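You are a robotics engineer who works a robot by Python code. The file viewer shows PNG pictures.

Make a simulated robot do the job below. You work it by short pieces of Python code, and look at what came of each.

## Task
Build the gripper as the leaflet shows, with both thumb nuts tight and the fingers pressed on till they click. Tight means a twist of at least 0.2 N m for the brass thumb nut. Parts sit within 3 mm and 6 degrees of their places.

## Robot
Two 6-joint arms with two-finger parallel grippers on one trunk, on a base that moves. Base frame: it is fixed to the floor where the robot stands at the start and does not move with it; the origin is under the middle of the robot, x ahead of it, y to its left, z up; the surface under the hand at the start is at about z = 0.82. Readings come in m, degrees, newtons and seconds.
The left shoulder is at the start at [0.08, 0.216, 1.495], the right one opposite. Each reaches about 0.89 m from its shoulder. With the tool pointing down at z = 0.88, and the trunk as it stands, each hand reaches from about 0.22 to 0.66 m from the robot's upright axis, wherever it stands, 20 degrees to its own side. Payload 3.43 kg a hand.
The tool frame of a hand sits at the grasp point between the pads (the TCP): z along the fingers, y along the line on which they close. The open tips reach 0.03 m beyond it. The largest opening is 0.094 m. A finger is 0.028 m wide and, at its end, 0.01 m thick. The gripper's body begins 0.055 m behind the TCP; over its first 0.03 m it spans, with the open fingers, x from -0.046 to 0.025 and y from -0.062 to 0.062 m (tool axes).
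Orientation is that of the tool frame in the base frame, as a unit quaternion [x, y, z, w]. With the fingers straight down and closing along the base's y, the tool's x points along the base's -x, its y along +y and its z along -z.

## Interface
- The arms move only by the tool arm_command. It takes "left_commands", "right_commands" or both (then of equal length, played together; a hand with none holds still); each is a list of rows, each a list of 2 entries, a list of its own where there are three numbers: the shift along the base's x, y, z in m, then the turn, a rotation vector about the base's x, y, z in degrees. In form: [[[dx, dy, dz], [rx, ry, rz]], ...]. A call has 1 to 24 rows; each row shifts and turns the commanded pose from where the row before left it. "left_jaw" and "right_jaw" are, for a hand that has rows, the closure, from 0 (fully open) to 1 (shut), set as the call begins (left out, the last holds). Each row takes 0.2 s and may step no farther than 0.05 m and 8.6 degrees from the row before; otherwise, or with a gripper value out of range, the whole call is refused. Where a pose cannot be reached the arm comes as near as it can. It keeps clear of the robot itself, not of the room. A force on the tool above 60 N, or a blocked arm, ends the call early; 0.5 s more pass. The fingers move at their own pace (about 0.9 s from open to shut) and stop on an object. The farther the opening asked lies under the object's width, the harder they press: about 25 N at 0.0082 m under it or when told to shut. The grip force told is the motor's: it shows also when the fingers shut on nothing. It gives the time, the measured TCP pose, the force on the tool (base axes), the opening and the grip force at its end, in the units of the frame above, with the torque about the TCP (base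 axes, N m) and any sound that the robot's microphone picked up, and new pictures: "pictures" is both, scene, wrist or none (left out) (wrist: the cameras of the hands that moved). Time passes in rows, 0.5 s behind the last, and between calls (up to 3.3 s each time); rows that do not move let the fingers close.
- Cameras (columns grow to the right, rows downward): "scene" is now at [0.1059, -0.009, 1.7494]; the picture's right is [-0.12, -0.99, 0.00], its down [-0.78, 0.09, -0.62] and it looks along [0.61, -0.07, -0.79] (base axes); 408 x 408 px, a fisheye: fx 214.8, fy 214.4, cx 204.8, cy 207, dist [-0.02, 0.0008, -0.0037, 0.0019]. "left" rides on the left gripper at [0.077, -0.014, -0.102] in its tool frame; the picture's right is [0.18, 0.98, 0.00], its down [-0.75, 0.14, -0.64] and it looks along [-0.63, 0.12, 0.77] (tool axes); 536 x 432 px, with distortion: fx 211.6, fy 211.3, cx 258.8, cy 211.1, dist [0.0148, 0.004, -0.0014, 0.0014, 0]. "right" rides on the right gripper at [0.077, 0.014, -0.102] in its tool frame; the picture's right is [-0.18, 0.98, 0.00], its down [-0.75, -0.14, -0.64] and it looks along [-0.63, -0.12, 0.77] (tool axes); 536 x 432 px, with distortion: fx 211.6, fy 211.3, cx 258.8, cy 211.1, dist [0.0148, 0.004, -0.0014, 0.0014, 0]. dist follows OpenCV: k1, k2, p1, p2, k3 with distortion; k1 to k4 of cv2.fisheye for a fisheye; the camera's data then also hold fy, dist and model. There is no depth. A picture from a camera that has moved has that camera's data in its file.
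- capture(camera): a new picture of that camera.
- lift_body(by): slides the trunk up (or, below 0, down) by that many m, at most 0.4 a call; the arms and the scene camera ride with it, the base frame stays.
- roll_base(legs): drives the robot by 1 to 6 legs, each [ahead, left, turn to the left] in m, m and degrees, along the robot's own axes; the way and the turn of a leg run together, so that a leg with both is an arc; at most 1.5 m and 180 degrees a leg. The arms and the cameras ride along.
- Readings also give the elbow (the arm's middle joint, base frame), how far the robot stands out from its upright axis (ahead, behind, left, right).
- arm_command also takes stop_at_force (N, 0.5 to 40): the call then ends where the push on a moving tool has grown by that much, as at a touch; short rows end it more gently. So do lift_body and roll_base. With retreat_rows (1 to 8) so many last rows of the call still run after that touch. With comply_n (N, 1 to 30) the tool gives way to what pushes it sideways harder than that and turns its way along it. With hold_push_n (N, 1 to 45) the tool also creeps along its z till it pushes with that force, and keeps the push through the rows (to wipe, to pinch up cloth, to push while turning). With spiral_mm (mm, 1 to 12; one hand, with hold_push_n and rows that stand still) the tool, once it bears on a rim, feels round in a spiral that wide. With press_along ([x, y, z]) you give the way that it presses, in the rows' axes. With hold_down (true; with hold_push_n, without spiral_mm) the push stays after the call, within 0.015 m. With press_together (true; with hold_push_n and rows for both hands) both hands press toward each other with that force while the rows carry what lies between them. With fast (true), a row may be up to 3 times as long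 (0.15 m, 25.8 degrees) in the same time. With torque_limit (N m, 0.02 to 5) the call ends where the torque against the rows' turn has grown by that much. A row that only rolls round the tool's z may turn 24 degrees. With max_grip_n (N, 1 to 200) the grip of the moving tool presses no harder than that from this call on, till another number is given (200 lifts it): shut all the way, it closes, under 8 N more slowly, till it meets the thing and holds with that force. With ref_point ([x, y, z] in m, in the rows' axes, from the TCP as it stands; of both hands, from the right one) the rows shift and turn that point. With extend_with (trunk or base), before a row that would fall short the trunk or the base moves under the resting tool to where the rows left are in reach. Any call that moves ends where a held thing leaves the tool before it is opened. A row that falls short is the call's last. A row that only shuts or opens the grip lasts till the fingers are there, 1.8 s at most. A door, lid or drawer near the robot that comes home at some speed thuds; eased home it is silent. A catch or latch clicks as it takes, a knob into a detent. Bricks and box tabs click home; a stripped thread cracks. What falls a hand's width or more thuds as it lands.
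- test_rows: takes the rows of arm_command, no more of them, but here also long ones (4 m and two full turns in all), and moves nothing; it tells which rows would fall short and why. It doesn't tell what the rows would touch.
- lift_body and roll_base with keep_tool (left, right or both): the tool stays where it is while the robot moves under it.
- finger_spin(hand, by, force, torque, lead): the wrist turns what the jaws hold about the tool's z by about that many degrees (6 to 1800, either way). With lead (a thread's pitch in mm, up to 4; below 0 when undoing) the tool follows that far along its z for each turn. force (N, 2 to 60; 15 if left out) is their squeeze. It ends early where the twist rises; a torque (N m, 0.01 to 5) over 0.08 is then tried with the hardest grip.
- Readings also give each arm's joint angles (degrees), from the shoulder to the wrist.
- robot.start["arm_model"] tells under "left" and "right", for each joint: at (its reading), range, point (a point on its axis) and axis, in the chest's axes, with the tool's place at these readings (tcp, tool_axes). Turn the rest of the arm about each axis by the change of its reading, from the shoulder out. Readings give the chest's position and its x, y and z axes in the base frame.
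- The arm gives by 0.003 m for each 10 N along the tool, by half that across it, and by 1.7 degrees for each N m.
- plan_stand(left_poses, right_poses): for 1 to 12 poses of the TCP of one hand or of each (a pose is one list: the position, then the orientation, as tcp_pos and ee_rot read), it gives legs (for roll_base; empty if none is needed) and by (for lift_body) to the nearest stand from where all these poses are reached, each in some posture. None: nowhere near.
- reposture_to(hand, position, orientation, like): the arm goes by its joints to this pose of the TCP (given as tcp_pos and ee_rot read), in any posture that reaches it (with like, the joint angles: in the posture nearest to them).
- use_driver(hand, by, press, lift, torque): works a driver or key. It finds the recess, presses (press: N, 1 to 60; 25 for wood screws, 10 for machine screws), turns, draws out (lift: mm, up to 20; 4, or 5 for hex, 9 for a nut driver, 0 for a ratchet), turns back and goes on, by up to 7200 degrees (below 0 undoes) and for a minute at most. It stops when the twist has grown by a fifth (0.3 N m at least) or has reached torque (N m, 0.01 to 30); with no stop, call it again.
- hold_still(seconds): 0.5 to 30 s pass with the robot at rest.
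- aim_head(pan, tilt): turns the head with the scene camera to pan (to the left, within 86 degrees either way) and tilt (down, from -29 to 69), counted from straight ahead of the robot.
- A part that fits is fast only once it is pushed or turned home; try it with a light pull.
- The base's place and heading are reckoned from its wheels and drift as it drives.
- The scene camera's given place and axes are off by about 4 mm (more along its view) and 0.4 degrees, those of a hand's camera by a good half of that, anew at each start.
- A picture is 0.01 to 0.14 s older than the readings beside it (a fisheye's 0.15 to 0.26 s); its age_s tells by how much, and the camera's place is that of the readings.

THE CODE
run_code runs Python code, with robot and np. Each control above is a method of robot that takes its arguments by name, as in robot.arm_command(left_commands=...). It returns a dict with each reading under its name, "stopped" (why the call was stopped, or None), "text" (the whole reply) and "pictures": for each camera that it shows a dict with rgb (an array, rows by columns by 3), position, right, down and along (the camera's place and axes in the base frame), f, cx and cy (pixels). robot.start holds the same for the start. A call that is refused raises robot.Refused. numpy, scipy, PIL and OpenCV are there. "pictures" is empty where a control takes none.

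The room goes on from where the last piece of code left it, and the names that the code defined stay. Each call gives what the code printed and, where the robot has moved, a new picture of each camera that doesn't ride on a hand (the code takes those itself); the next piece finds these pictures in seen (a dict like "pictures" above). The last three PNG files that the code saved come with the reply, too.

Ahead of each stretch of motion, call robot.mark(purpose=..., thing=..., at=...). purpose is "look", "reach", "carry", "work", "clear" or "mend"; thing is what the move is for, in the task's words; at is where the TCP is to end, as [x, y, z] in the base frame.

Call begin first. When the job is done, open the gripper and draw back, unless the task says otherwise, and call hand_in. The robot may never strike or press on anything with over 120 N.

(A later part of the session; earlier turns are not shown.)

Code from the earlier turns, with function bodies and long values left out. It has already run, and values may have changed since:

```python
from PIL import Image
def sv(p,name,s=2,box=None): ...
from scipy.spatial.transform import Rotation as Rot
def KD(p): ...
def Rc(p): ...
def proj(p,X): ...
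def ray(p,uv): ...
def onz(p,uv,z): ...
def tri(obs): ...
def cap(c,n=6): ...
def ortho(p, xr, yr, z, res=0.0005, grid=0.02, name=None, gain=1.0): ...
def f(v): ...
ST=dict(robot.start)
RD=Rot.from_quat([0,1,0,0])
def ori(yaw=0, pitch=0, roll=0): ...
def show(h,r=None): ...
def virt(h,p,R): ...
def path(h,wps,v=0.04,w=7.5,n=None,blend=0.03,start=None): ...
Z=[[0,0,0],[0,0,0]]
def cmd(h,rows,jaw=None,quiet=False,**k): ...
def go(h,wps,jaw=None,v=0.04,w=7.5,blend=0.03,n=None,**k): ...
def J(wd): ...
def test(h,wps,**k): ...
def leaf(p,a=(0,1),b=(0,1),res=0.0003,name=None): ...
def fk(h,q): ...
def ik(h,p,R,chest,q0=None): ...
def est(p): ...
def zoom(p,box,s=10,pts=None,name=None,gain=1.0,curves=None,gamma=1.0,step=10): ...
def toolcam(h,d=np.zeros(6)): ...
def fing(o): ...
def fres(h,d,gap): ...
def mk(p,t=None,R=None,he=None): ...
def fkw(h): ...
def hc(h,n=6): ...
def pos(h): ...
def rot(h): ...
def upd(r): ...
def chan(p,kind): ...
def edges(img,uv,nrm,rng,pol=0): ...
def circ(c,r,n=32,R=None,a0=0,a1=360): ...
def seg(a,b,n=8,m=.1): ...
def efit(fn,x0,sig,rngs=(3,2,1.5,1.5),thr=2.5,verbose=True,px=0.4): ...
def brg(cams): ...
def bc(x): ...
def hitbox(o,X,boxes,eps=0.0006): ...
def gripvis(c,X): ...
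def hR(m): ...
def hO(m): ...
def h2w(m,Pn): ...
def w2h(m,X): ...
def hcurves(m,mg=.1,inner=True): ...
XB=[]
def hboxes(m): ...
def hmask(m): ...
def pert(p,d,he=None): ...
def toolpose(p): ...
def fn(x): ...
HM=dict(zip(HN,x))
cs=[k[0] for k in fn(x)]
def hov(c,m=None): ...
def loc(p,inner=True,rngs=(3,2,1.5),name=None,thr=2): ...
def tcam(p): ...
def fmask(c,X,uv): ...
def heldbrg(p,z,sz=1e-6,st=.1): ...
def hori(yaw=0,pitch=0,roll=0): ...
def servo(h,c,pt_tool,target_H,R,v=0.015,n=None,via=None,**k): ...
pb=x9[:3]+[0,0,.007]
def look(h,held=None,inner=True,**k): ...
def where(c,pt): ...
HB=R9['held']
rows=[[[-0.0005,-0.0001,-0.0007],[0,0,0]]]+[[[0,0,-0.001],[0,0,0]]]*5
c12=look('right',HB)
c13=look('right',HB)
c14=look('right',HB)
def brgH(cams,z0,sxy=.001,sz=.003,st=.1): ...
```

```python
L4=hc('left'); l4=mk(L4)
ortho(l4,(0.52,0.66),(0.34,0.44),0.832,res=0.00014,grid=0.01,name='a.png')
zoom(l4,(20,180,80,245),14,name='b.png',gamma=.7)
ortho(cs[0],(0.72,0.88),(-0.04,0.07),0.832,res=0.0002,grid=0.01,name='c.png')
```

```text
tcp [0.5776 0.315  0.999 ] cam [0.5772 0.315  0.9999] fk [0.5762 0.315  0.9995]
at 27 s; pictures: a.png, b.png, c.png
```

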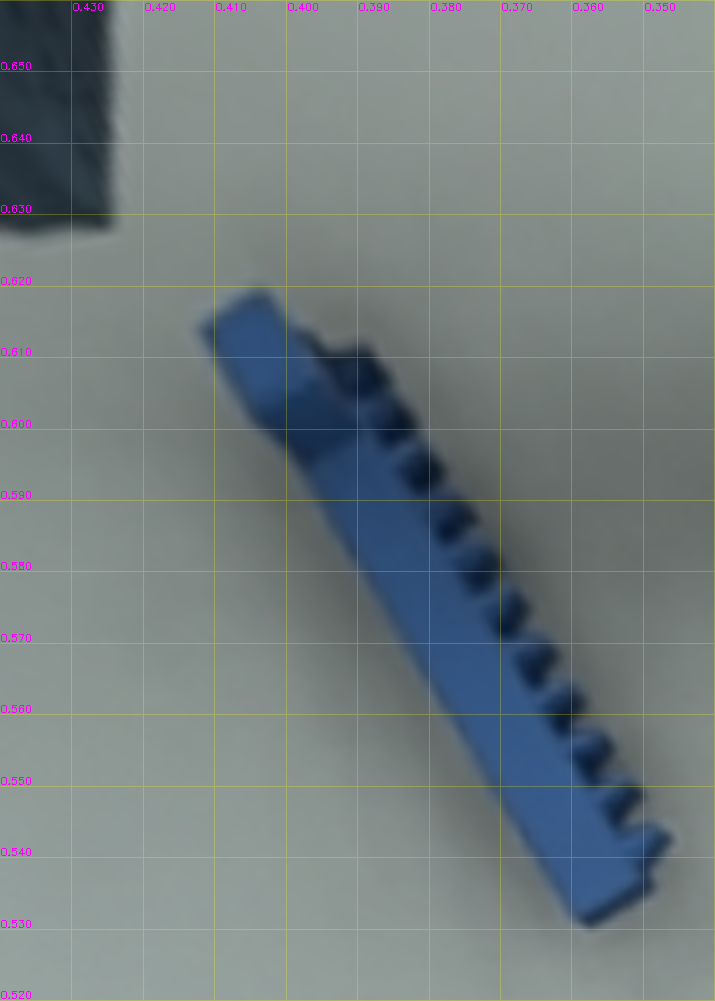

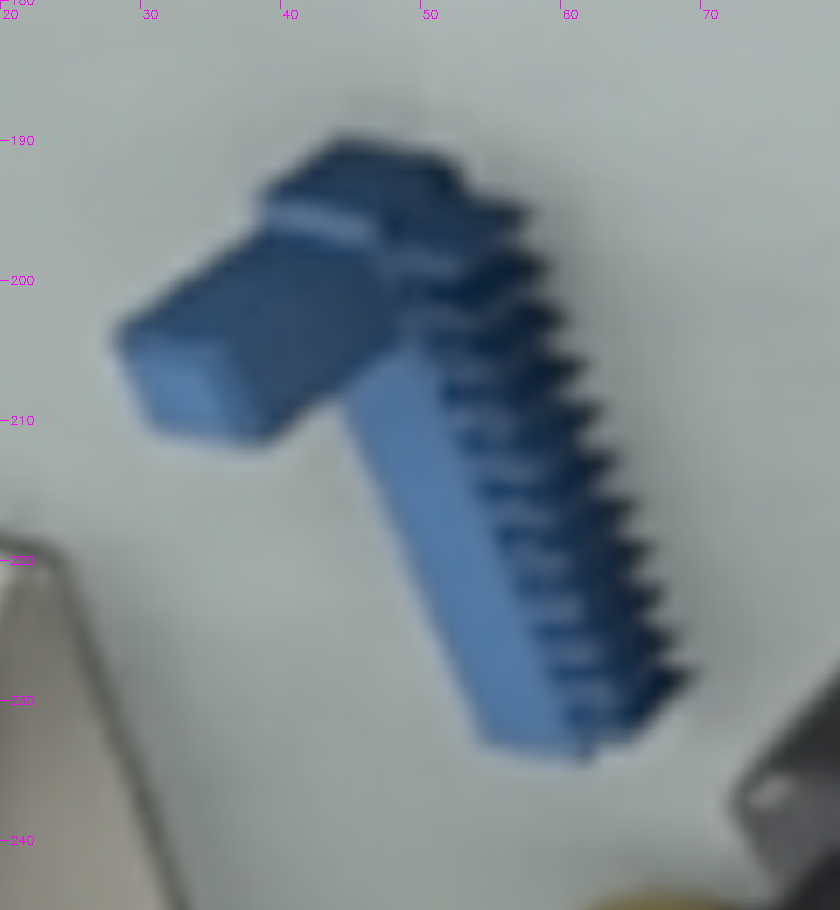

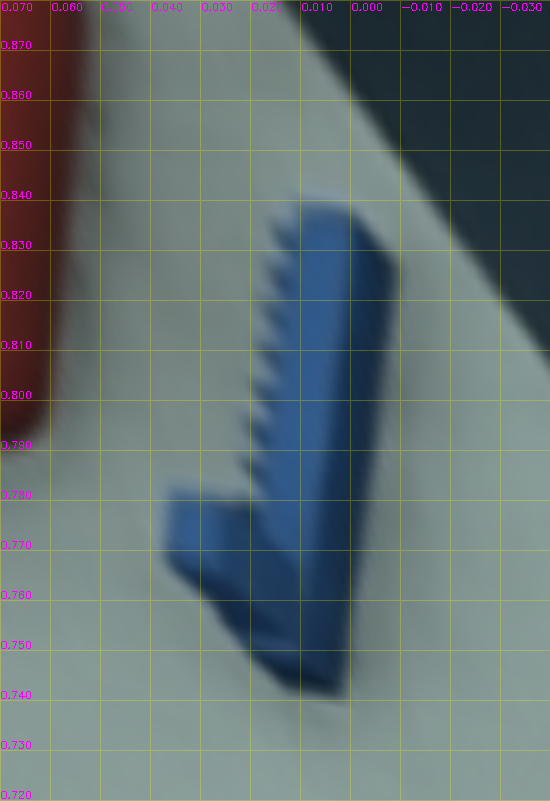

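```python
print('stand',onz(l4,(455,213),0.85))
def both(lw,rw,lj=None,rj=None,v=0.04,w=7.5,**k):
    a=path('left',lw,v,w); b=path('right',rw,v,w); n=max(len(a),len(b))
    a=path('left',lw,v,w,n=n); b=path('right',rw,v,w,n=n); kw=dict(k)
    if lj is not None: kw['left_jaw']=lj
    if rj is not None: kw['right_jaw']=rj
    for i in range(0,n,24):
        r=upd(robot.arm_command(left_commands=a[i:i+24],right_commands=b[i:i+24],**kw))
        if r['stopped']: break
    show('left'); show('right',r); return r
def show(h,r=None):
    e=(rot(h)*RD.inv()).as_euler('ZYX',degrees=True)
    print(h,'t',ST['clock'],'p',pos(h),'ypr',np.round(e,2),'F',ST[h+'_force'],'T',ST[h+'_ft_torque'],'open',ST[h+'_opening'],'grip',ST[h+'_finger_force'],'q',ST[h+'_joint angles'],'stopped',ST['stopped'])
    if r is not None:
        ex={k:v for k,v in r.items() if k not in robot.start and 'joints allow' not in k and not k.startswith('stopped in')}
        if ex: print('   extra',ex)
robot.mark(purpose='reach',thing='rack',at=[0.603,0.396,0.87])
p=pos('right')
both([((0.603,0.396,0.91),ori(31))],[(p+[0,0,0.075],None),((0.59,-0.47,1.02),ori(75,20))],lj=J(0.03))
L5=hc('left'); l5=mk(L5); R15=hc('right'); c15=mk(R15)
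zoom(l5,(160,0,360,220),5,name='a.png',gamma=.7,step=20)
ortho(l5,(0.52,0.66),(0.34,0.44),0.832,res=0.00014,grid=0.01,name='b.png',gain=1.4)
sv(R15,'c.png',2.5,(0,0,536,300))
```

```text
stand [0.6556 0.6405 0.85  ]
left t 30.2 p [0.6009 0.3926 0.9136] ypr [29.61  0.19 -0.03] F [0.2, -0.2, 0.4] T [0.01, 0.0, 0.02] open 0.0303 grip 0.2 q [43.8, 11.1, 0.0, 80.7, -0.1, -92.0, -14.2] stopped None
right t 30.2 p [ 0.5919 -0.4381  1.0174] ypr [ 76.86 -17.21  -0.41] F [-0.4, 0.1, 0.0] T [-0.01, 0.01, 0.0] open 0.0288 grip 0.1 q [30.5, -3.3, 0.0, 114.8, 18.4, -115.2, -99.9] stopped None
   extra {'right hand out of reach, approached as far as the arm can': 'row 8 (row 8: joint 5 at its end (1 is at the shoulder); short by 0.018 m and 2.0 degrees)'}
  tcp [0.6006 0.3923 0.9131] cam [0.6012 0.3926 0.915 ] fk [0.6012 0.3928 0.9141]
  tcp [ 0.5918 -0.4382  1.0176] cam [ 0.5925 -0.4387  1.0167] fk [ 0.592  -0.438   1.0172]
at 30 s; pictures: scene, a.png, b.png, c.png
```

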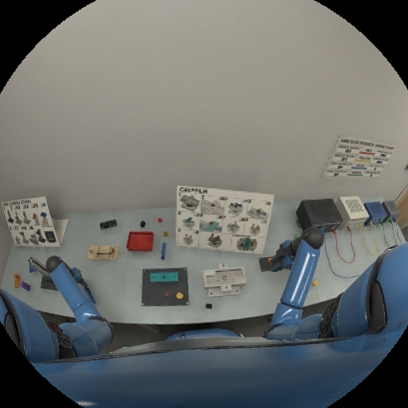

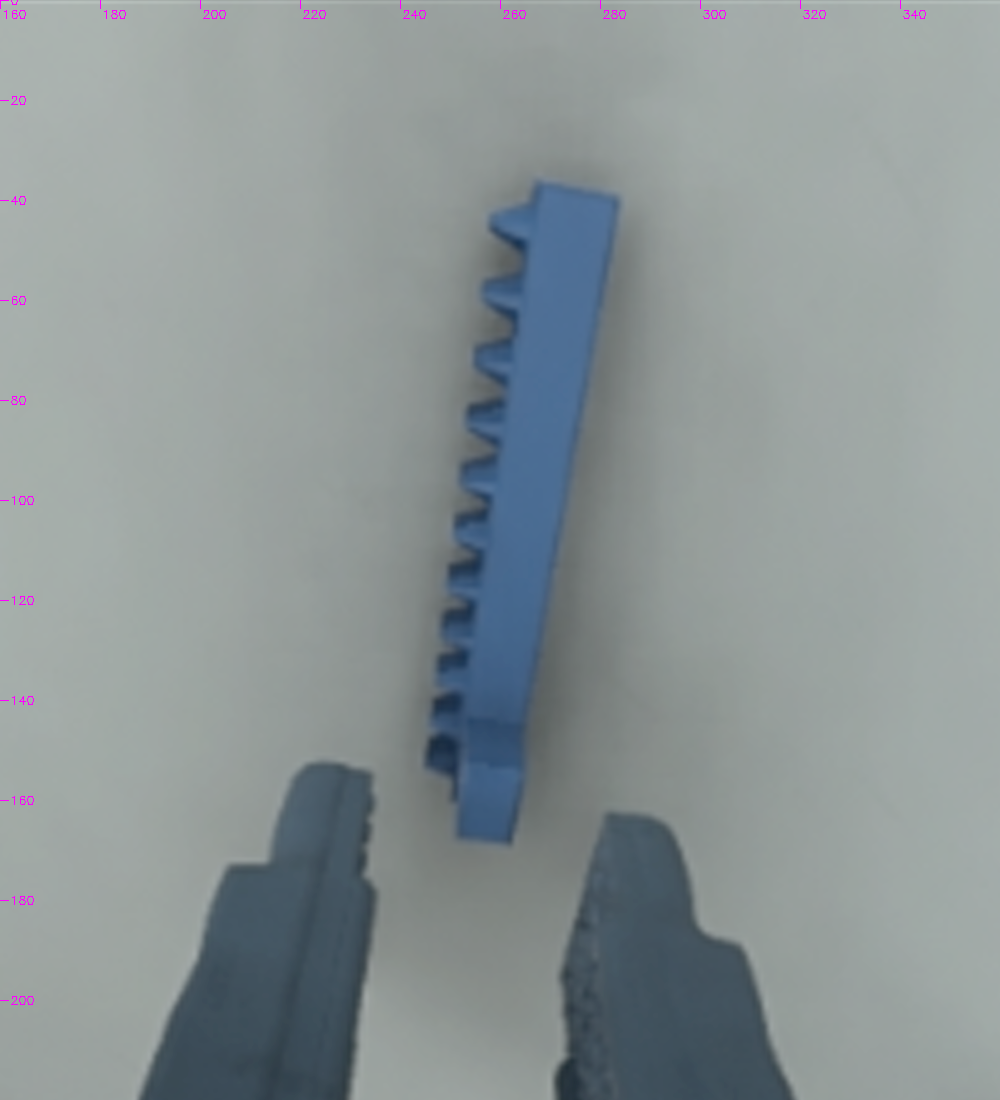

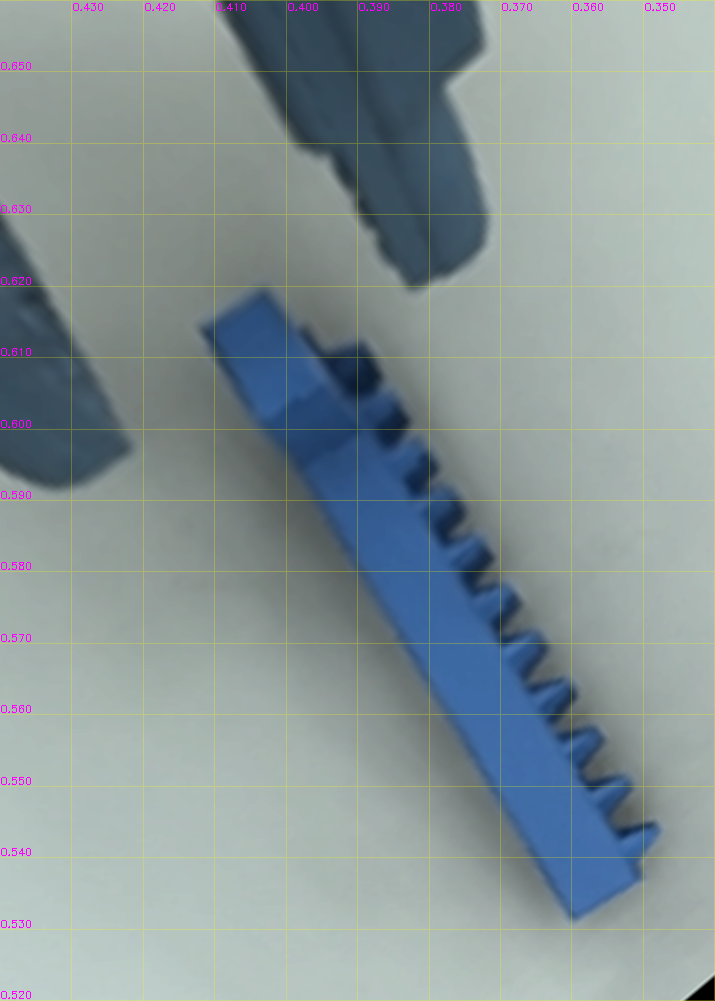

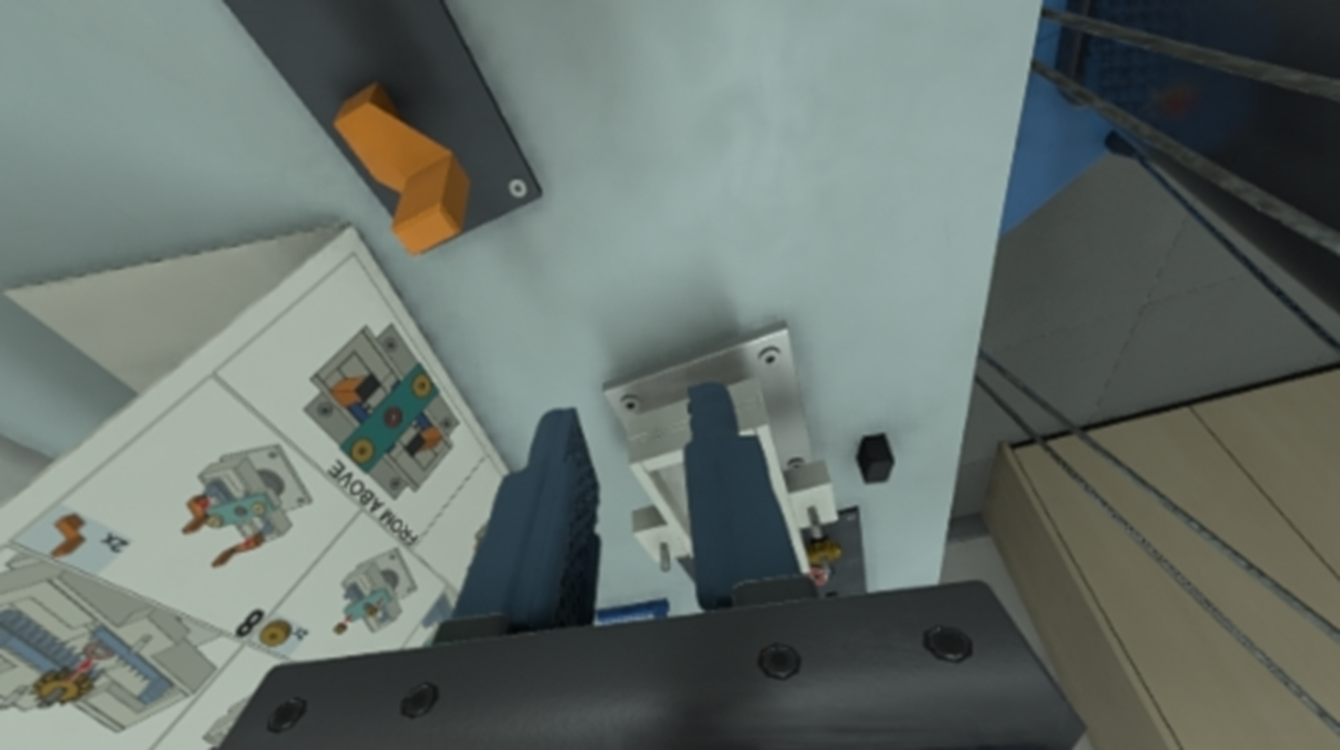

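```python
RN=['wb','Lt','Lh','hb','pl','pw','po','hp','s0','p','yt']
RK=dict(zip(RN,[.0055,.080,.010,.014,.007,.005,0,.034,-.0757,.00785,.0112]))
def rcurves(m,mg=.12,teeth=True):
    wb,Lt,Lh,hb,pl,pw,po,hp,s0,p_,yt=[m[k] for k in RN]; S_=lambda a,b,n: seg(a,b,n,mg)
    C=[S_((-Lt,wb,hb),(-pl,wb,hb),20),S_((-Lt,-wb,hb),(-Lt,wb,hb),6),S_((-Lt,wb,0),(Lh,wb,0),14),S_((-Lt,-wb,0),(-Lt,wb,0),4),S_((Lh,-wb,0),(Lh,wb,0),4),S_((Lh,-wb,hb),(Lh,wb,hb),4),
       S_((Lh,wb,0),(Lh,wb,hb),3),S_((-Lt,wb,0),(-Lt,wb,hb),3),S_((-pl,po-pw,hb),(-pl,po+pw,hb),4)]
    q=[(-pl,po-pw),(pl,po-pw),(pl,po+pw),(-pl,po+pw)]
    for i in range(4): C+=[S_((*q[i],hp),(*q[(i+1)%4],hp),5),S_((*q[i],hb),(*q[i],hp),4)]
    if teeth:
        for k in range(11):
            s_=s0+k*p_; C+=[S_((s_-.0025,-wb,hb),(s_-.0005,-yt,hb),2),S_((s_+.0025,-wb,hb),(s_+.0005,-yt,hb),2)]
    return C
def rboxes(m): return [(np.array((-m['Lt'],-m['wb'],0)),np.array((m['Lh'],m['wb'],m['hb']))),(np.array((-m['pl'],m['po']-m['pw'],0)),np.array((m['pl'],m['po']+m['pw'],m['hp'])))]
def xf(t,R,Pn): return np.c_[R.apply(Pn[:,:3])+t,R.apply(Pn[:,3:])]
def omask(t,R,boxes,extra=None,eps=.0001):
    def f(c,X,uv):
        ok=fmask(c,X,uv)&~hitbox(R.inv().apply(c['position']-t),R.inv().apply(X-t),boxes,eps)
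        return ok if extra is None else ok&extra(c,X,uv)
    return f
def fn(x):
    m=dict(zip(RN,x)); o=[]; n=len(RN)
    for k,(cams,te) in enumerate((([l4,l5],True),([l4],False),([cs[0]],False),([cs[1]],False))):
        t=x[n+4*k:n+4*k+3]; R=Rot.from_euler('z',x[n+4*k+3]); Pn=xf(t,R,np.vstack(rcurves(m,teeth=te)))
        o+=[(c,'rgb',Pn,omask(t,R,rboxes(m))) for c in cams]
    return o
x0=np.r_[[RK[k] for k in RN],.603,.396,.8195,np.radians(31),[.759,.014,.8195,np.radians(174)]*3]
sg=np.r_[.001,.003,.002,.002,.001,.001,.001,.004,.002,.0001,.001,.003,.003,.0007,.03,[.003,.003,.0007,.03]*3]
x,sd=efit(fn,x0,sg,rngs=(3,3,2,1.5,1.5),thr=3)
RM=dict(zip(RN,x)); print({k:(round(float(v)*1000,2),round(float(s_)*1000,2)) for k,v,s_ in zip(RN,x,sd)}); rp=x[len(RN):].reshape(-1,4); print(rp,np.degrees(rp[:,3]))
def rov(c,t,R): return [proj(c,xf(t,R,k)[:,:3]) for k in rcurves(RM,0)]
zoom(l5,(225,25,305,180),7,curves=rov(l5,rp[0,:3],Rot.from_euler('z',rp[0,3])),name='a.png',gamma=.7,step=20)
zoom(l4,(20,180,80,245),12,curves=rov(l4,rp[1,:3],Rot.from_euler('z',rp[1,3])),name='b.png',gamma=.7)
```

```text
fit n [110, 108, 15, 66, 0] med [0.2, 0.2, 0.09, 0.1, None]
{'wb': (5.83, 0.11), 'Lt': (80.31, 0.26), 'Lh': (10.13, 0.33), 'hb': (12.09, 0.33), 'pl': (6.9, 0.1), 'pw': (5.27, 0.08), 'po': (0.16, 0.17), 'hp': (32.18, 0.37), 's0': (-75.97, 0.27), 'p': (7.91, 0.03), 'yt': (10.52, 0.33)}
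[[0.6027 0.3966 0.8202 0.5419]
 [0.7608 0.01   0.8199 3.0395]
 [0.7592 0.0153 0.8195 3.009 ]
 [0.759  0.014  0.8195 3.0369]] [ 31.0487 174.1501 172.4006 174.    ]
at 30 s; pictures: a.png, b.png
```

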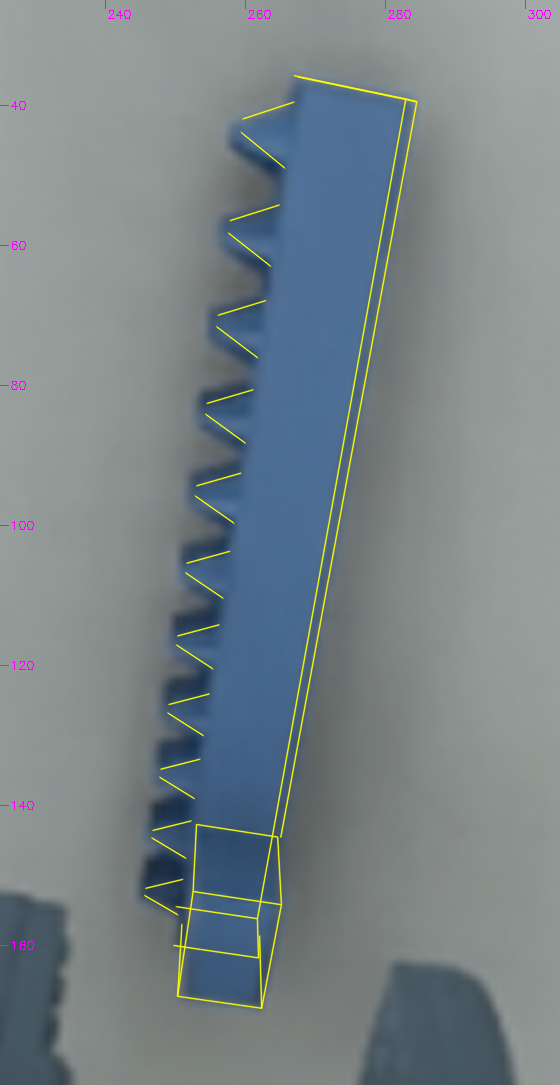

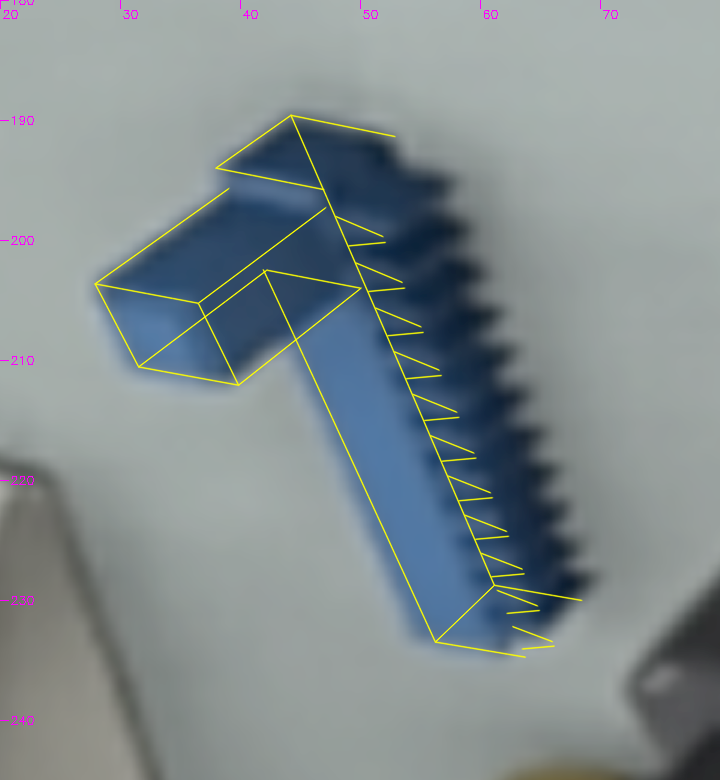

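```python
RM.update(wb=.0056,p=.007854,s0=-.0757,yt=.011,po=0)
go('left',[((0.6027,0.3966,0.895),ori(31.05)),((0.6027,0.3966,0.869),None)],v=0.02,blend=0.01)
L6=hc('left'); l6=mk(L6)
def rackfit(cams,t0,R0_,sig,extra=None,rngs=(3,2,1.5,1.5),kind='rgb',thr=3):
    def fn(x):
        t=t0+x[:3]; R=R0_*Rot.from_rotvec(x[3:]); Pn=xf(t,R,np.vstack(rcurves(RM)))
        return [(c,kind,Pn,omask(t,R,rboxes(RM),extra)) for c in cams]
    x,sd=efit(fn,np.zeros(6),sig,rngs=rngs,thr=thr); print('  rack d',np.round(x[:3]*1000,2),np.round(np.degrees(x[3:]),2),'sd',np.round(sd[:3]*1000,2),np.round(np.degrees(sd[3:]),2))
    return t0+x[:3],R0_*Rot.from_rotvec(x[3:])
t,R=rackfit([l6],rp[0,:3],Rot.from_euler('z',rp[0,3]),[.002,.002,.001,1e-6,1e-6,.02])
print(t,l6['t'],l6['R'].inv().apply(t-l6['t']))
```

```text
left t 31.4 p [0.6041 0.3952 0.8693] ypr [30.91 -0.25  0.  ] F [0.5, -0.3, 0.1] T [0.0, -0.02, -0.02] open 0.0303 grip 0.0 q [43.9, 12.7, 0.0, 70.4, 0.0, -82.8, -13.0] stopped None
  tcp [0.6045 0.3948 0.8692] cam [0.6036 0.3953 0.8696] fk [0.6038 0.3956 0.8694]
  fit n [98] med [0.21]
  rack d [0.3  0.36 0.71] [ 0.   -0.    0.11] sd [0.05 0.07 0.19] [0.  0.  0.1]
[0.603  0.3969 0.821 ] [0.6039 0.3953 0.8694] [0.0002 0.0018 0.0485]
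at 31 s; pictures: scene
```

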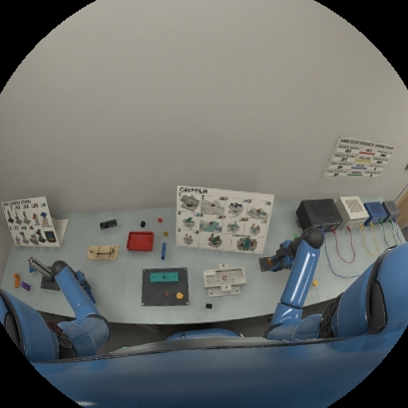

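```python
d=l6['R'].apply([0,0.0015,0])
cmd('left',[[d.tolist(),[0,0,0]],Z,Z],jaw=1,max_grip_n=25)
L7=hc('left')
RKT=Rot.from_matrix(np.diag([-1,1,-1.]))
tk,Rk=rackfit([tcam(L7)],np.array([0,0,.0487]),RKT,[.002,.001,.001,.02,.02,.02])
assert 0.006<ST['left_opening']<0.012
robot.mark(purpose='carry',thing='rack',at=h2w(HM,[.0237,-.0552,.034]).tolist())
p=pos('left'); tg=h2w(HM,[.0237,-.0552,.006+.049])
wps=[(p+[0,0,0.07],None),((0.63,0.1,1.0),ori(-30)),((tg[0],tg[1],1.0),hori(-90)),(tg,None)]
t=robot.test_rows(left_commands=path('left',wps,v=.046)); print(t['text'],len(path('left',wps,v=.046)))
if 'every row' in t['text']:
    go('left',wps,v=.046)
    HR2=[((-.012,-.013,.015),(.082,.008,.051))]
    l8=look('left',HR2)
    tk,Rk=rackfit([tcam(l8)],tk,Rk,[.002,.001,.001,.02,.02,.02])
    zoom(l8,(140,0,380,250),5,curves=hov(l8)+rov(tcam(l8),tk,Rk),name='a.png',gamma=.8,step=20)
```

```text
left t 32.1 p [0.6027 0.3963 0.8687] ypr [30.91 -0.2  -0.01] F [0.5, 0.1, 0.0] T [-0.02, -0.01, 0.01] open 0.009 grip 24.7 q [44.1, 12.7, 0.0, 70.3, 0.0, -82.8, -13.2] stopped None
   extra {'left_mean force': [0.02, 0.18, -0.04], 'right_mean force': [0.18, 0.24, -0.21]}
  tcp [0.6031 0.3963 0.8685] cam [0.6034 0.3959 0.8698] fk [0.6023 0.3964 0.8689]
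  fit n [64] med [0.18]
  rack d [-0.14  0.17 -0.53] [ 0.54 -0.15  0.05] sd [0.14 0.27 0.37] [1.   0.63 0.17]
every row is in reach 21
left t 36.8 p [ 0.6286 -0.3025  0.9666] ypr [-91.81  -0.2    0.03] F [-0.1, 0.8, -0.8] T [-0.02, 0.0, 0.0] open 0.0086 grip 24.8 q [-50.4, 27.7, 0.0, 65.4, 0.0, -92.9, -41.5] stopped None
  tcp [ 0.6286 -0.3031  0.9668] cam [ 0.6278 -0.3033  0.9661] fk [ 0.6286 -0.3019  0.9664]
  fit n [137] med [0.3]
  loc d [ 0.14 -1.04 -0.29 -0.93 -1.4   1.93] sd [0.14 0.12 0.17] tcp in H [ 23.93 -54.91  57.15] ypr [-89.85  -0.29   0.18]
  fit n [66] med [0.16]
  rack d [-0.03 -0.2  -0.34] [-0.12 -0.01 -0.13] sd [0.15 0.26 0.4 ] [1.03 0.69 0.17]
at 37 s; pictures: scene, a.png
```

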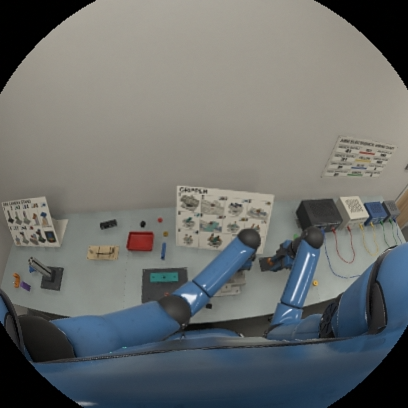

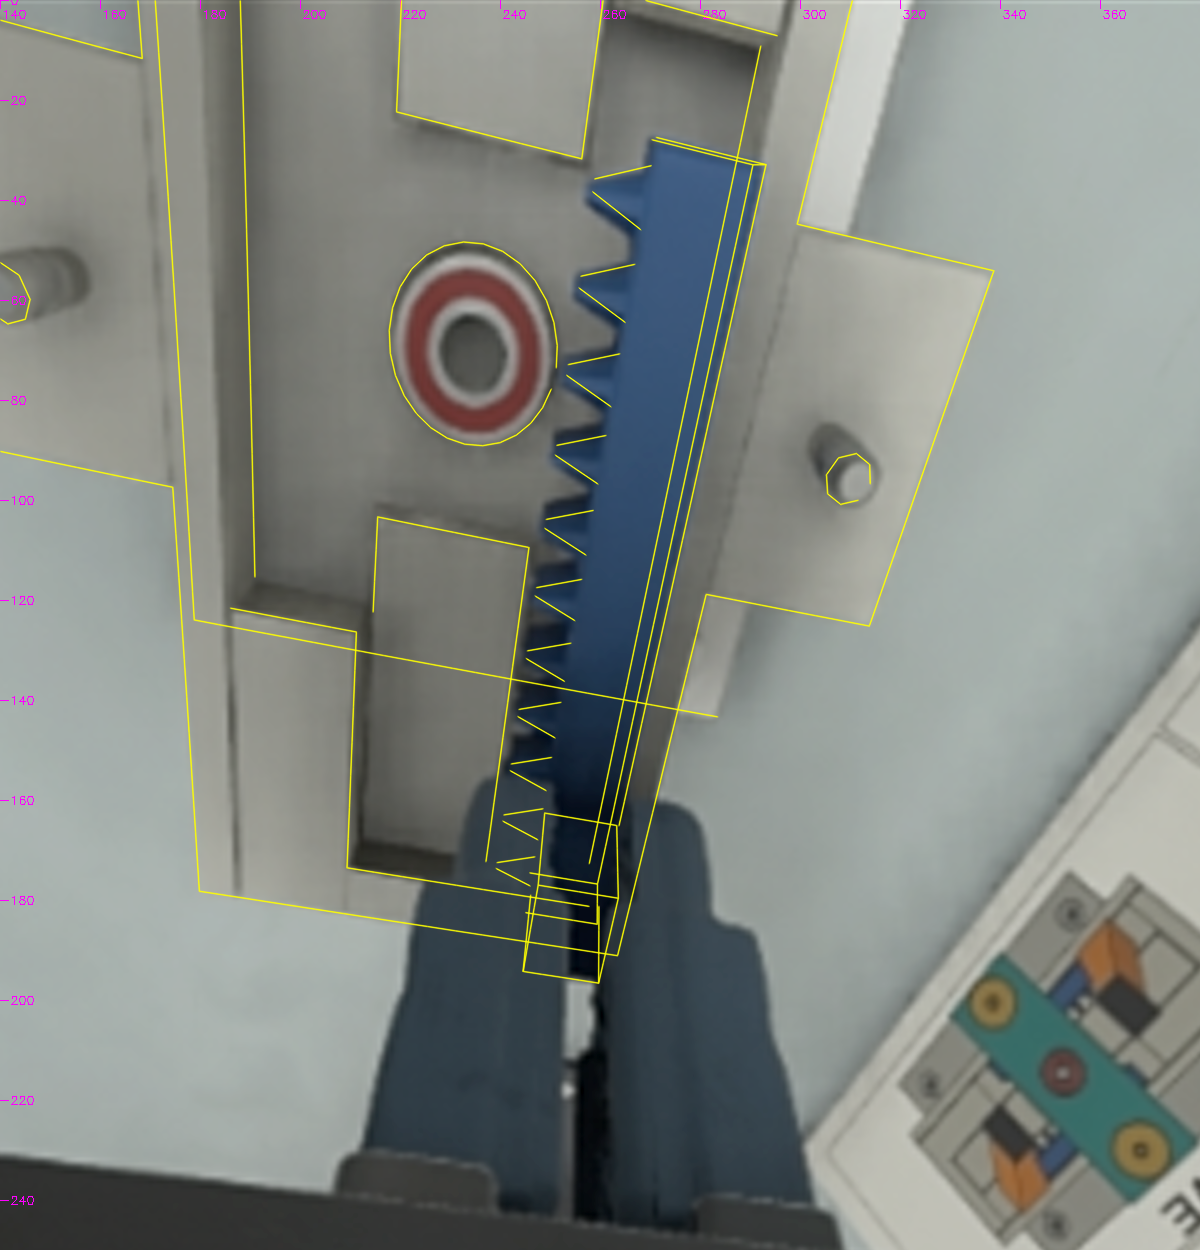

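```python
tk=np.array([-.0001,0,.0484])
servo('left',l8,tk,[.0231,-.0552,-.0075],hori(-90),v=.007,stop_at_force=6)
l9=look('left',HR2); print(where(l9,tk),where(l9,tk+Rk.apply([-.08,0,0])))
```

```text
servo shift mm [ -0.83  -0.17 -16.25]
left t 38.6 p [ 0.6281 -0.3027  0.9508] ypr [-91.76   0.39   0.08] F [0.4, -0.3, -0.5] T [0.01, -0.02, -0.04] open 0.0086 grip 25.0 q [-50.6, 28.2, 0.0, 61.8, -0.3, -90.2, -41.2] stopped None
  tcp [ 0.6283 -0.3028  0.9507] cam [ 0.6271 -0.3019  0.9517] fk [ 0.6278 -0.3026  0.9509]
  fit n [143] med [0.28]
  loc d [ 0.   -0.96 -0.92 -1.01 -1.99  1.94] sd [0.1  0.09 0.15] tcp in H [ 23.14 -54.77  41.12] ypr [-89.76   0.31   0.21]
[ 23.31 -54.61  -7.27] [23.09 25.39 -7.06]
at 39 s; pictures: scene
```

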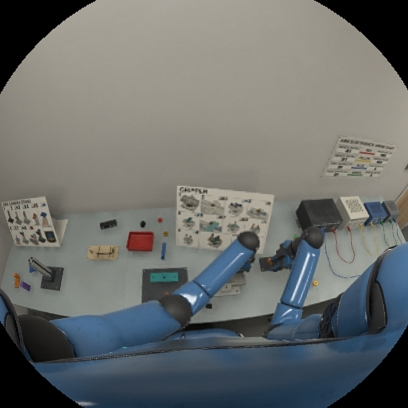

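```python
rows=[[[0.0004,-0.0005,-0.002],[0,0,0]]]+[[[0,0,-0.002],[0,0,0]]]*2+[[[0,0,-0.001],[0,0,0]]]*5
cmd('left',rows,stop_at_force=3)
l10=look('left',HR2); print(where(l10,tk),where(l10,tk+Rk.apply([-.08,0,0])))
zoom(l10,(160,0,360,220),4,name='a.png',gamma=.8,step=20)
```

```text
left t 40.0 p [ 0.6278 -0.3022  0.9442] ypr [-91.89   0.42   0.19] F [1.9, -1.0, 1.2] T [-0.01, -0.09, -0.03] open 0.0086 grip 24.8 q [-50.7, 28.3, 0.0, 60.4, -0.4, -88.9, -41.2] stopped stopped in row 5 (left hand): the force on the tool changed by as much as was asked; the commanded pose now lies on the row's line, as far along as the tool got
  tcp [ 0.6283 -0.3017  0.9445] cam [ 0.6263 -0.3021  0.9436] fk [ 0.6274 -0.3026  0.9439]
  fit n [139] med [0.27]
  loc d [ 0.75 -1.64 -0.11 -0.3  -1.5   1.23] sd [0.09 0.08 0.14] tcp in H [ 23.48 -55.24  34.89] ypr [-89.93   0.39   0.3 ]
[ 23.73 -55.01 -13.51] [ 23.73  24.99 -13.19]
at 40 s; pictures: scene, a.png
```

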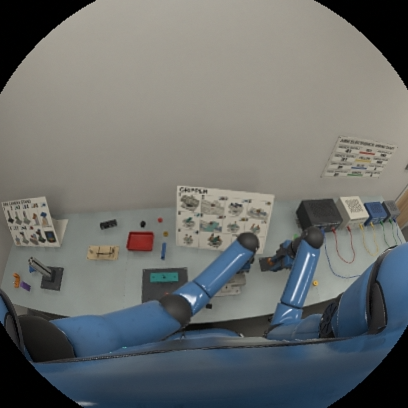

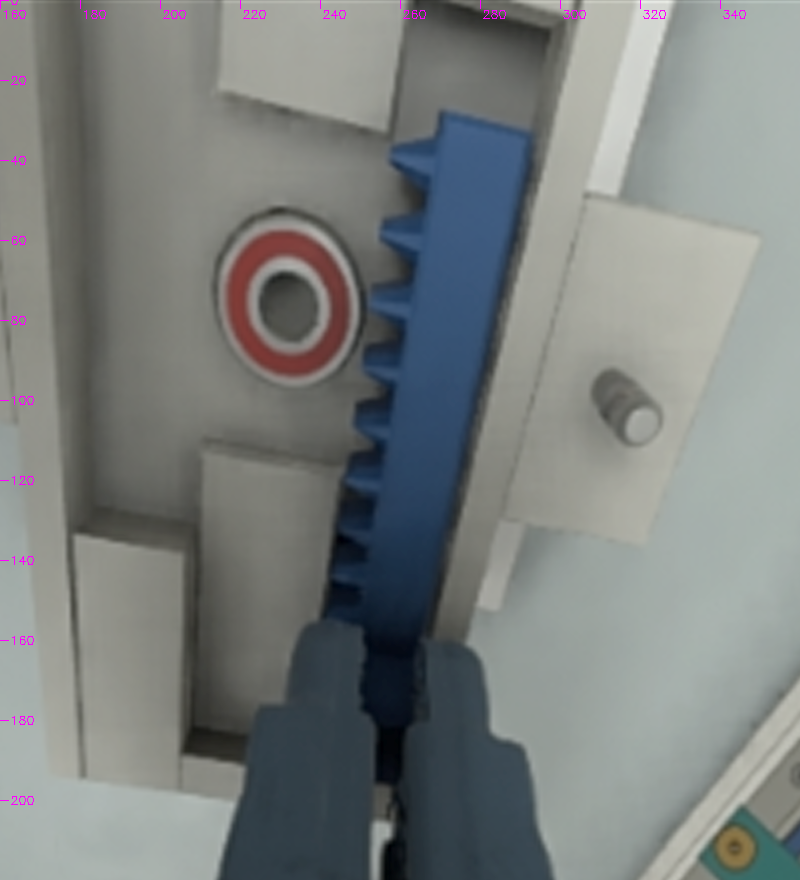

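```python
p=pos('left')
robot.mark(purpose='clear',thing='rack',at=(p+[0,0,.035]).tolist())
cmd('left',[Z,Z,Z,[[0,0,.008],[0,0,0]],[[0,0,.015],[0,0,0]],[[0,0,.015],[0,0,0]]],jaw=J(0.03))
l11=look('left')
hm=hmask(HM)
tA,RA=rackfit([l11],h2w(HM,[.0237,-.055,-.014]),hR(HM)*Rot.from_euler('z',-90,degrees=True),[.002,.002,.001,.02,.02,.02],hm)
print(w2h(HM,tA)*1000)
zoom(l11,(160,0,360,220),5,curves=rov(l11,tA,RA),name='a.png',gamma=.8,step=20)
robot.mark(purpose='reach',thing='rack',at=[0.760,0.012,0.869])
p=pos('left')
go('left',[(p+[0.005,0.01,0.02],None),((0.73,-0.02,0.99),ori(55)),((0.760,0.012,0.91),ori(84))],w=8.3)
L12=hc('left'); l12=mk(L12)
tB,RB=rackfit([l12],np.array([.76,.012,.8205]),Rot.from_euler('z',174,degrees=True),[.003,.003,.001,1e-6,1e-6,.03],rngs=(5,4,3,2,1.5)); print(tB,RB.as_euler('ZYX',degrees=True))
zoom(l12,(140,90,320,220),6,curves=rov(l12,tB,RB),name='b.png',gamma=.7,step=20)
```

```text
left t 42.0 p [ 0.6272 -0.3024  0.983 ] ypr [-91.98   0.27   0.05] F [0.5, 0.2, -0.1] T [-0.04, -0.02, -0.01] open 0.03 grip 0.2 q [-50.6, 27.7, 0.0, 68.4, -0.2, -96.3, -41.5] stopped None
  tcp [ 0.6273 -0.3023  0.9828] cam [ 0.6252 -0.3029  0.9834] fk [ 0.6271 -0.3024  0.9831]
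  fit n [195] med [0.22]
  loc d [ 0.46 -0.61 -0.83 -0.4  -3.25  1.17] sd [0.14 0.14 0.16] tcp in H [ 22.5  -54.49  73.29] ypr [-90.07   0.27   0.23]
  fit n [98] med [0.25]
  rack d [-0.28  0.06  0.56] [0.44 1.04 0.21] sd [0.25 0.08 0.35] [0.55 0.41 0.19]
[ 23.416  -54.9443 -13.4402]
left t 47.1 p [0.7612 0.0105 0.9098] ypr [84.08 -0.04 -0.09] F [-0.6, 0.2, -0.3] T [-0.03, -0.01, 0.0] open 0.03 grip 0.1 q [-10.8, 19.8, 0.0, 67.6, 0.0, -87.3, 94.8] stopped None
  tcp [0.7611 0.0106 0.9096] cam [0.7602 0.0117 0.9107] fk [0.7613 0.0105 0.9101]
  fit n [112] med [0.21]
  rack d [-0.21  1.18 -0.71] [ 0.  -0.  -1.3] sd [0.08 0.2  0.39] [0.   0.   0.14]
[0.7598 0.0132 0.8198] [172.7009  -0.       0.    ]
at 47 s; pictures: scene, a.png, b.png
```

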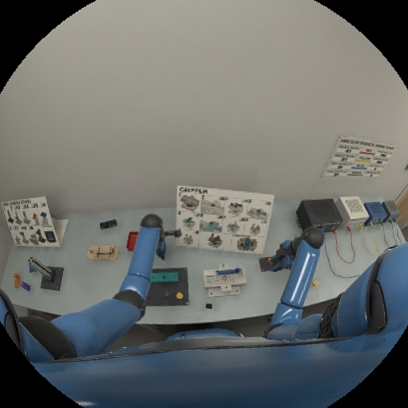

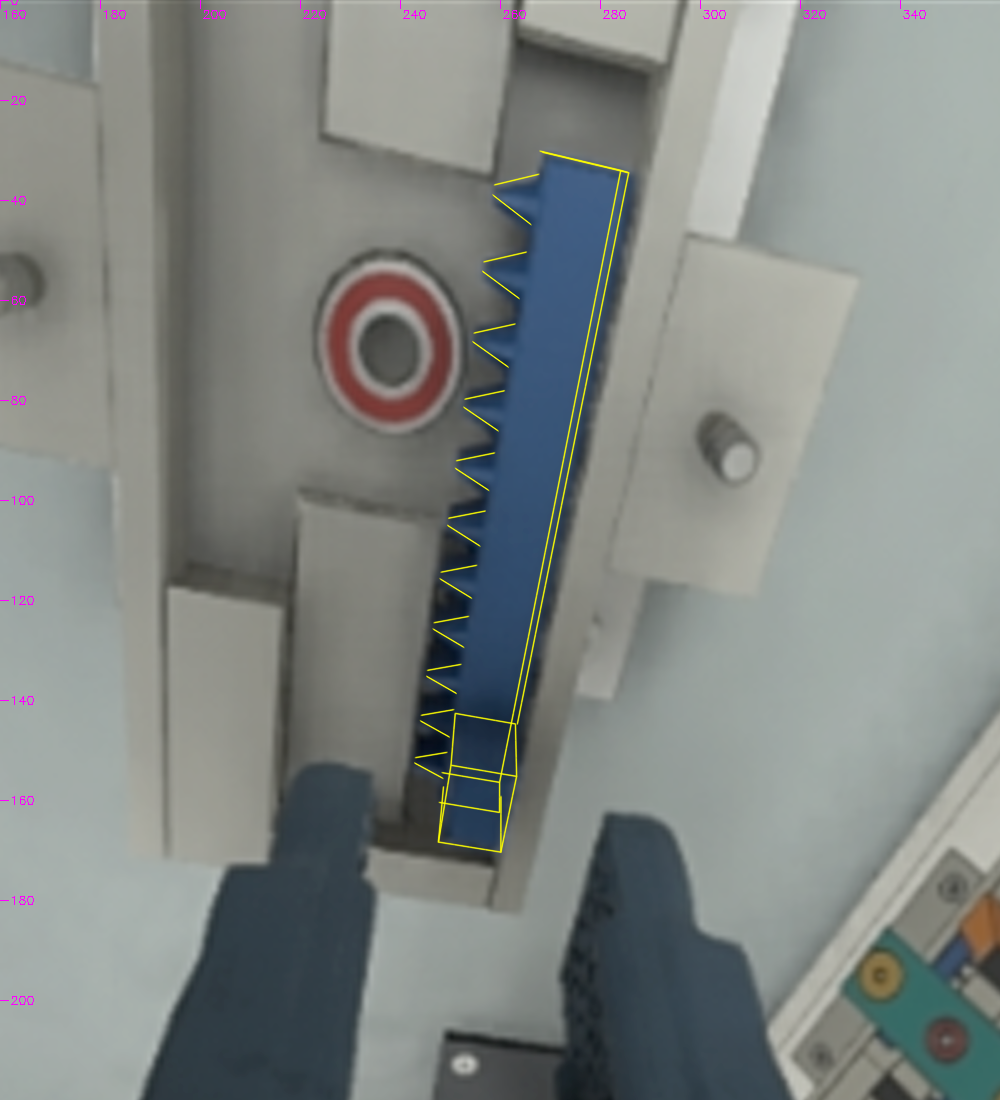

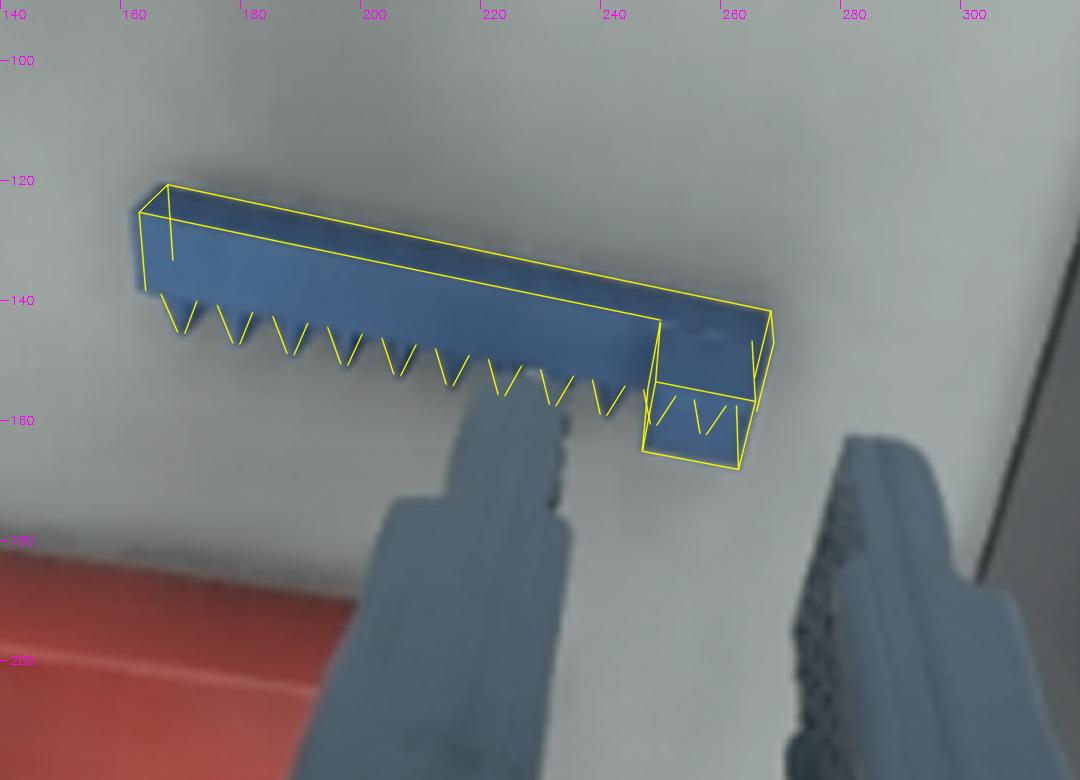

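```python
go('left',[((0.7598,0.0132,0.895),ori(82.7)),((0.7598,0.0132,0.869),None)],v=0.02,blend=0.01)
cmd('left',[Z],jaw=1,max_grip_n=25)
L13=hc('left')
RKT2=(ori(82.7).inv()*RB)
tk,Rk=rackfit([tcam(L13)],np.array([0,0,.0485]),RKT2,[.002,.001,.001,.02,.02,.02])
assert 0.010<ST['left_opening']<0.016
robot.mark(purpose='carry',thing='rack',at=h2w(HM,[-.0237,.0552,.035]).tolist())
p=pos('left'); tg=h2w(HM,[-.0237,.055,.006+.049])
wps=[(p+[0,0,0.09],None),((0.66,-0.09,1.005),ori(30)),((tg[0],tg[1],1.005),hori(0)),(tg,None)]
t=robot.test_rows(left_commands=path('left',wps)); print(t['text'],len(path('left',wps)))
XB[:]=[((.012,-.066,-.014),(.03,.026,-.0015)),((.018,-.063,-.014),(.03,-.047,.019))]
if 'every row' in t['text']:
    go('left',wps)
    HR1=[((-.013,-.082,.035),(.008,.012,.051)),((-.013,-.01,.015),(.008,.012,.051))]
    l14=look('left',HR1)
    tk,Rk=rackfit([tcam(l14)],tk,Rk,[.002,.001,.001,.02,.02,.02]); print(tk,np.degrees((RKT2.inv()*Rk).as_rotvec()))
    print(where(l14,tk),where(l14,tk+Rk.apply([-.08,0,0])))
    zoom(l14,(60,70,340,250),5,curves=hov(l14)+rov(tcam(l14),tk,Rk),name='a.png',gamma=.8,step=20)
```

```text
left t 48.3 p [0.7597 0.0141 0.8693] ypr [82.78 -0.05 -0.04] F [0.1, -0.3, 1.0] T [-0.02, -0.03, -0.02] open 0.03 grip 0.0 q [-10.4, 21.3, 0.0, 57.9, 0.0, -79.2, 93.1] stopped None
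left t 49.0 p [0.7591 0.0142 0.8689] ypr [82.78 -0.05 -0.04] F [-0.1, 0.0, -0.5] T [0.02, -0.02, -0.01] open 0.0128 grip 25.1 q [-10.4, 21.3, 0.0, 57.7, 0.0, -79.0, 93.1] stopped None
   extra {'left_mean force': [-0.24, -0.15, -0.02], 'right_mean force': [0.03, -0.07, -0.06]}
  tcp [0.759  0.0141 0.869 ] cam [0.76   0.0134 0.8693] fk [0.7592 0.0143 0.8687]
  fit n [68] med [0.19]
  rack d [1.27 0.73 0.29] [ 0.15  0.37 -0.12] sd [0.38 0.18 0.71] [0.4  0.54 0.32]
every row is in reach 16
left t 52.7 p [ 0.5848 -0.1921  0.9632] ypr [-1.84  0.09 -0.09] F [0.6, -0.5, -0.5] T [0.04, 0.01, 0.0] open 0.0127 grip 25.1 q [-45.3, 8.6, 0.0, 92.8, 0.1, -101.4, 43.4] stopped None
  tcp [ 0.5854 -0.1921  0.963 ] cam [ 0.5847 -0.1928  0.964 ] fk [ 0.5842 -0.192   0.9635]
  fit n [151] med [0.12]
  loc d [-0.87  0.02 -0.15  2.19  2.62  1.64] sd [0.13 0.12 0.19] tcp in H [-24.46  54.96  54.36] ypr [0.09 0.22 0.05]
  fit n [58] med [0.4]
  rack d [ 2.07 -0.43 -0.77] [ 3.18 -0.02  0.81] sd [0.45 0.25 0.76] [0.57 0.56 0.38]
[0.0033 0.0003 0.048 ] [3.3311 0.3362 0.679 ]
[-27.98  55.3    6.35] [-26.89 -24.69   6.72]
at 53 s; pictures: scene, a.png
```

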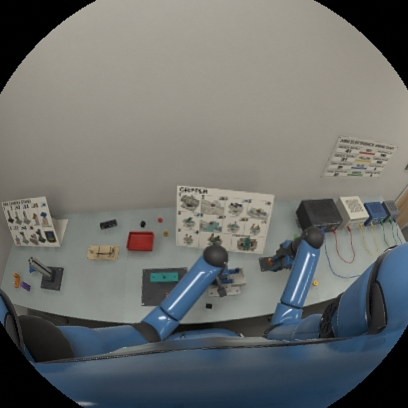

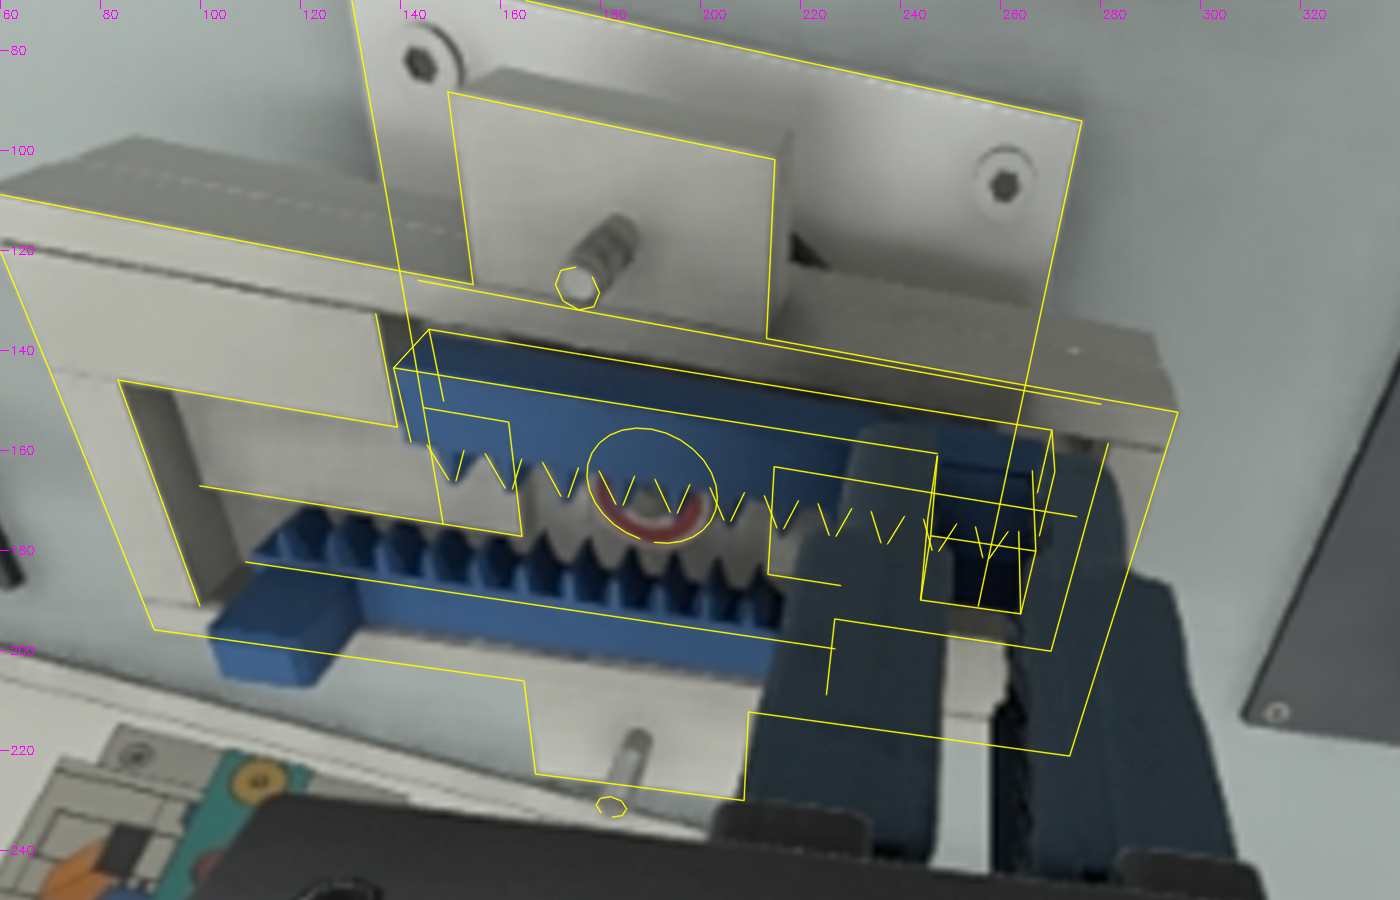

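```python
for p_ in (L13,l14):
    t_,R_=rackfit([tcam(p_)],np.array([0.001,0.0003,.0485]),RKT2,[.002,.001,.0004,.01,.01,.02],kind='blue',rngs=(2,1.5,1.5),thr=2); print(t_)
a=zoom(L13,(125,125,285,200),8,gamma=.6,curves=rov(tcam(l14),t_,R_)[:3]); b=zoom(l14,(125,125,285,200),8,gamma=.6,curves=rov(tcam(l14),t_,R_)[:3])
Image.fromarray(np.vstack([a,b])).save('a.png')
```

```text
fit n [63] med [0.17]
  rack d [0.33 0.57 0.11] [-0.41  0.06  0.14] sd [0.25 0.13 0.36] [0.43 0.37 0.26]
[0.0013 0.0009 0.0486]
  fit n [58] med [0.16]
  rack d [ 0.59  0.62 -0.09] [ 0.01  0.35 -0.02] sd [0.23 0.13 0.37] [0.42 0.37 0.25]
[0.0016 0.0009 0.0484]
at 53 s; pictures: a.png
```

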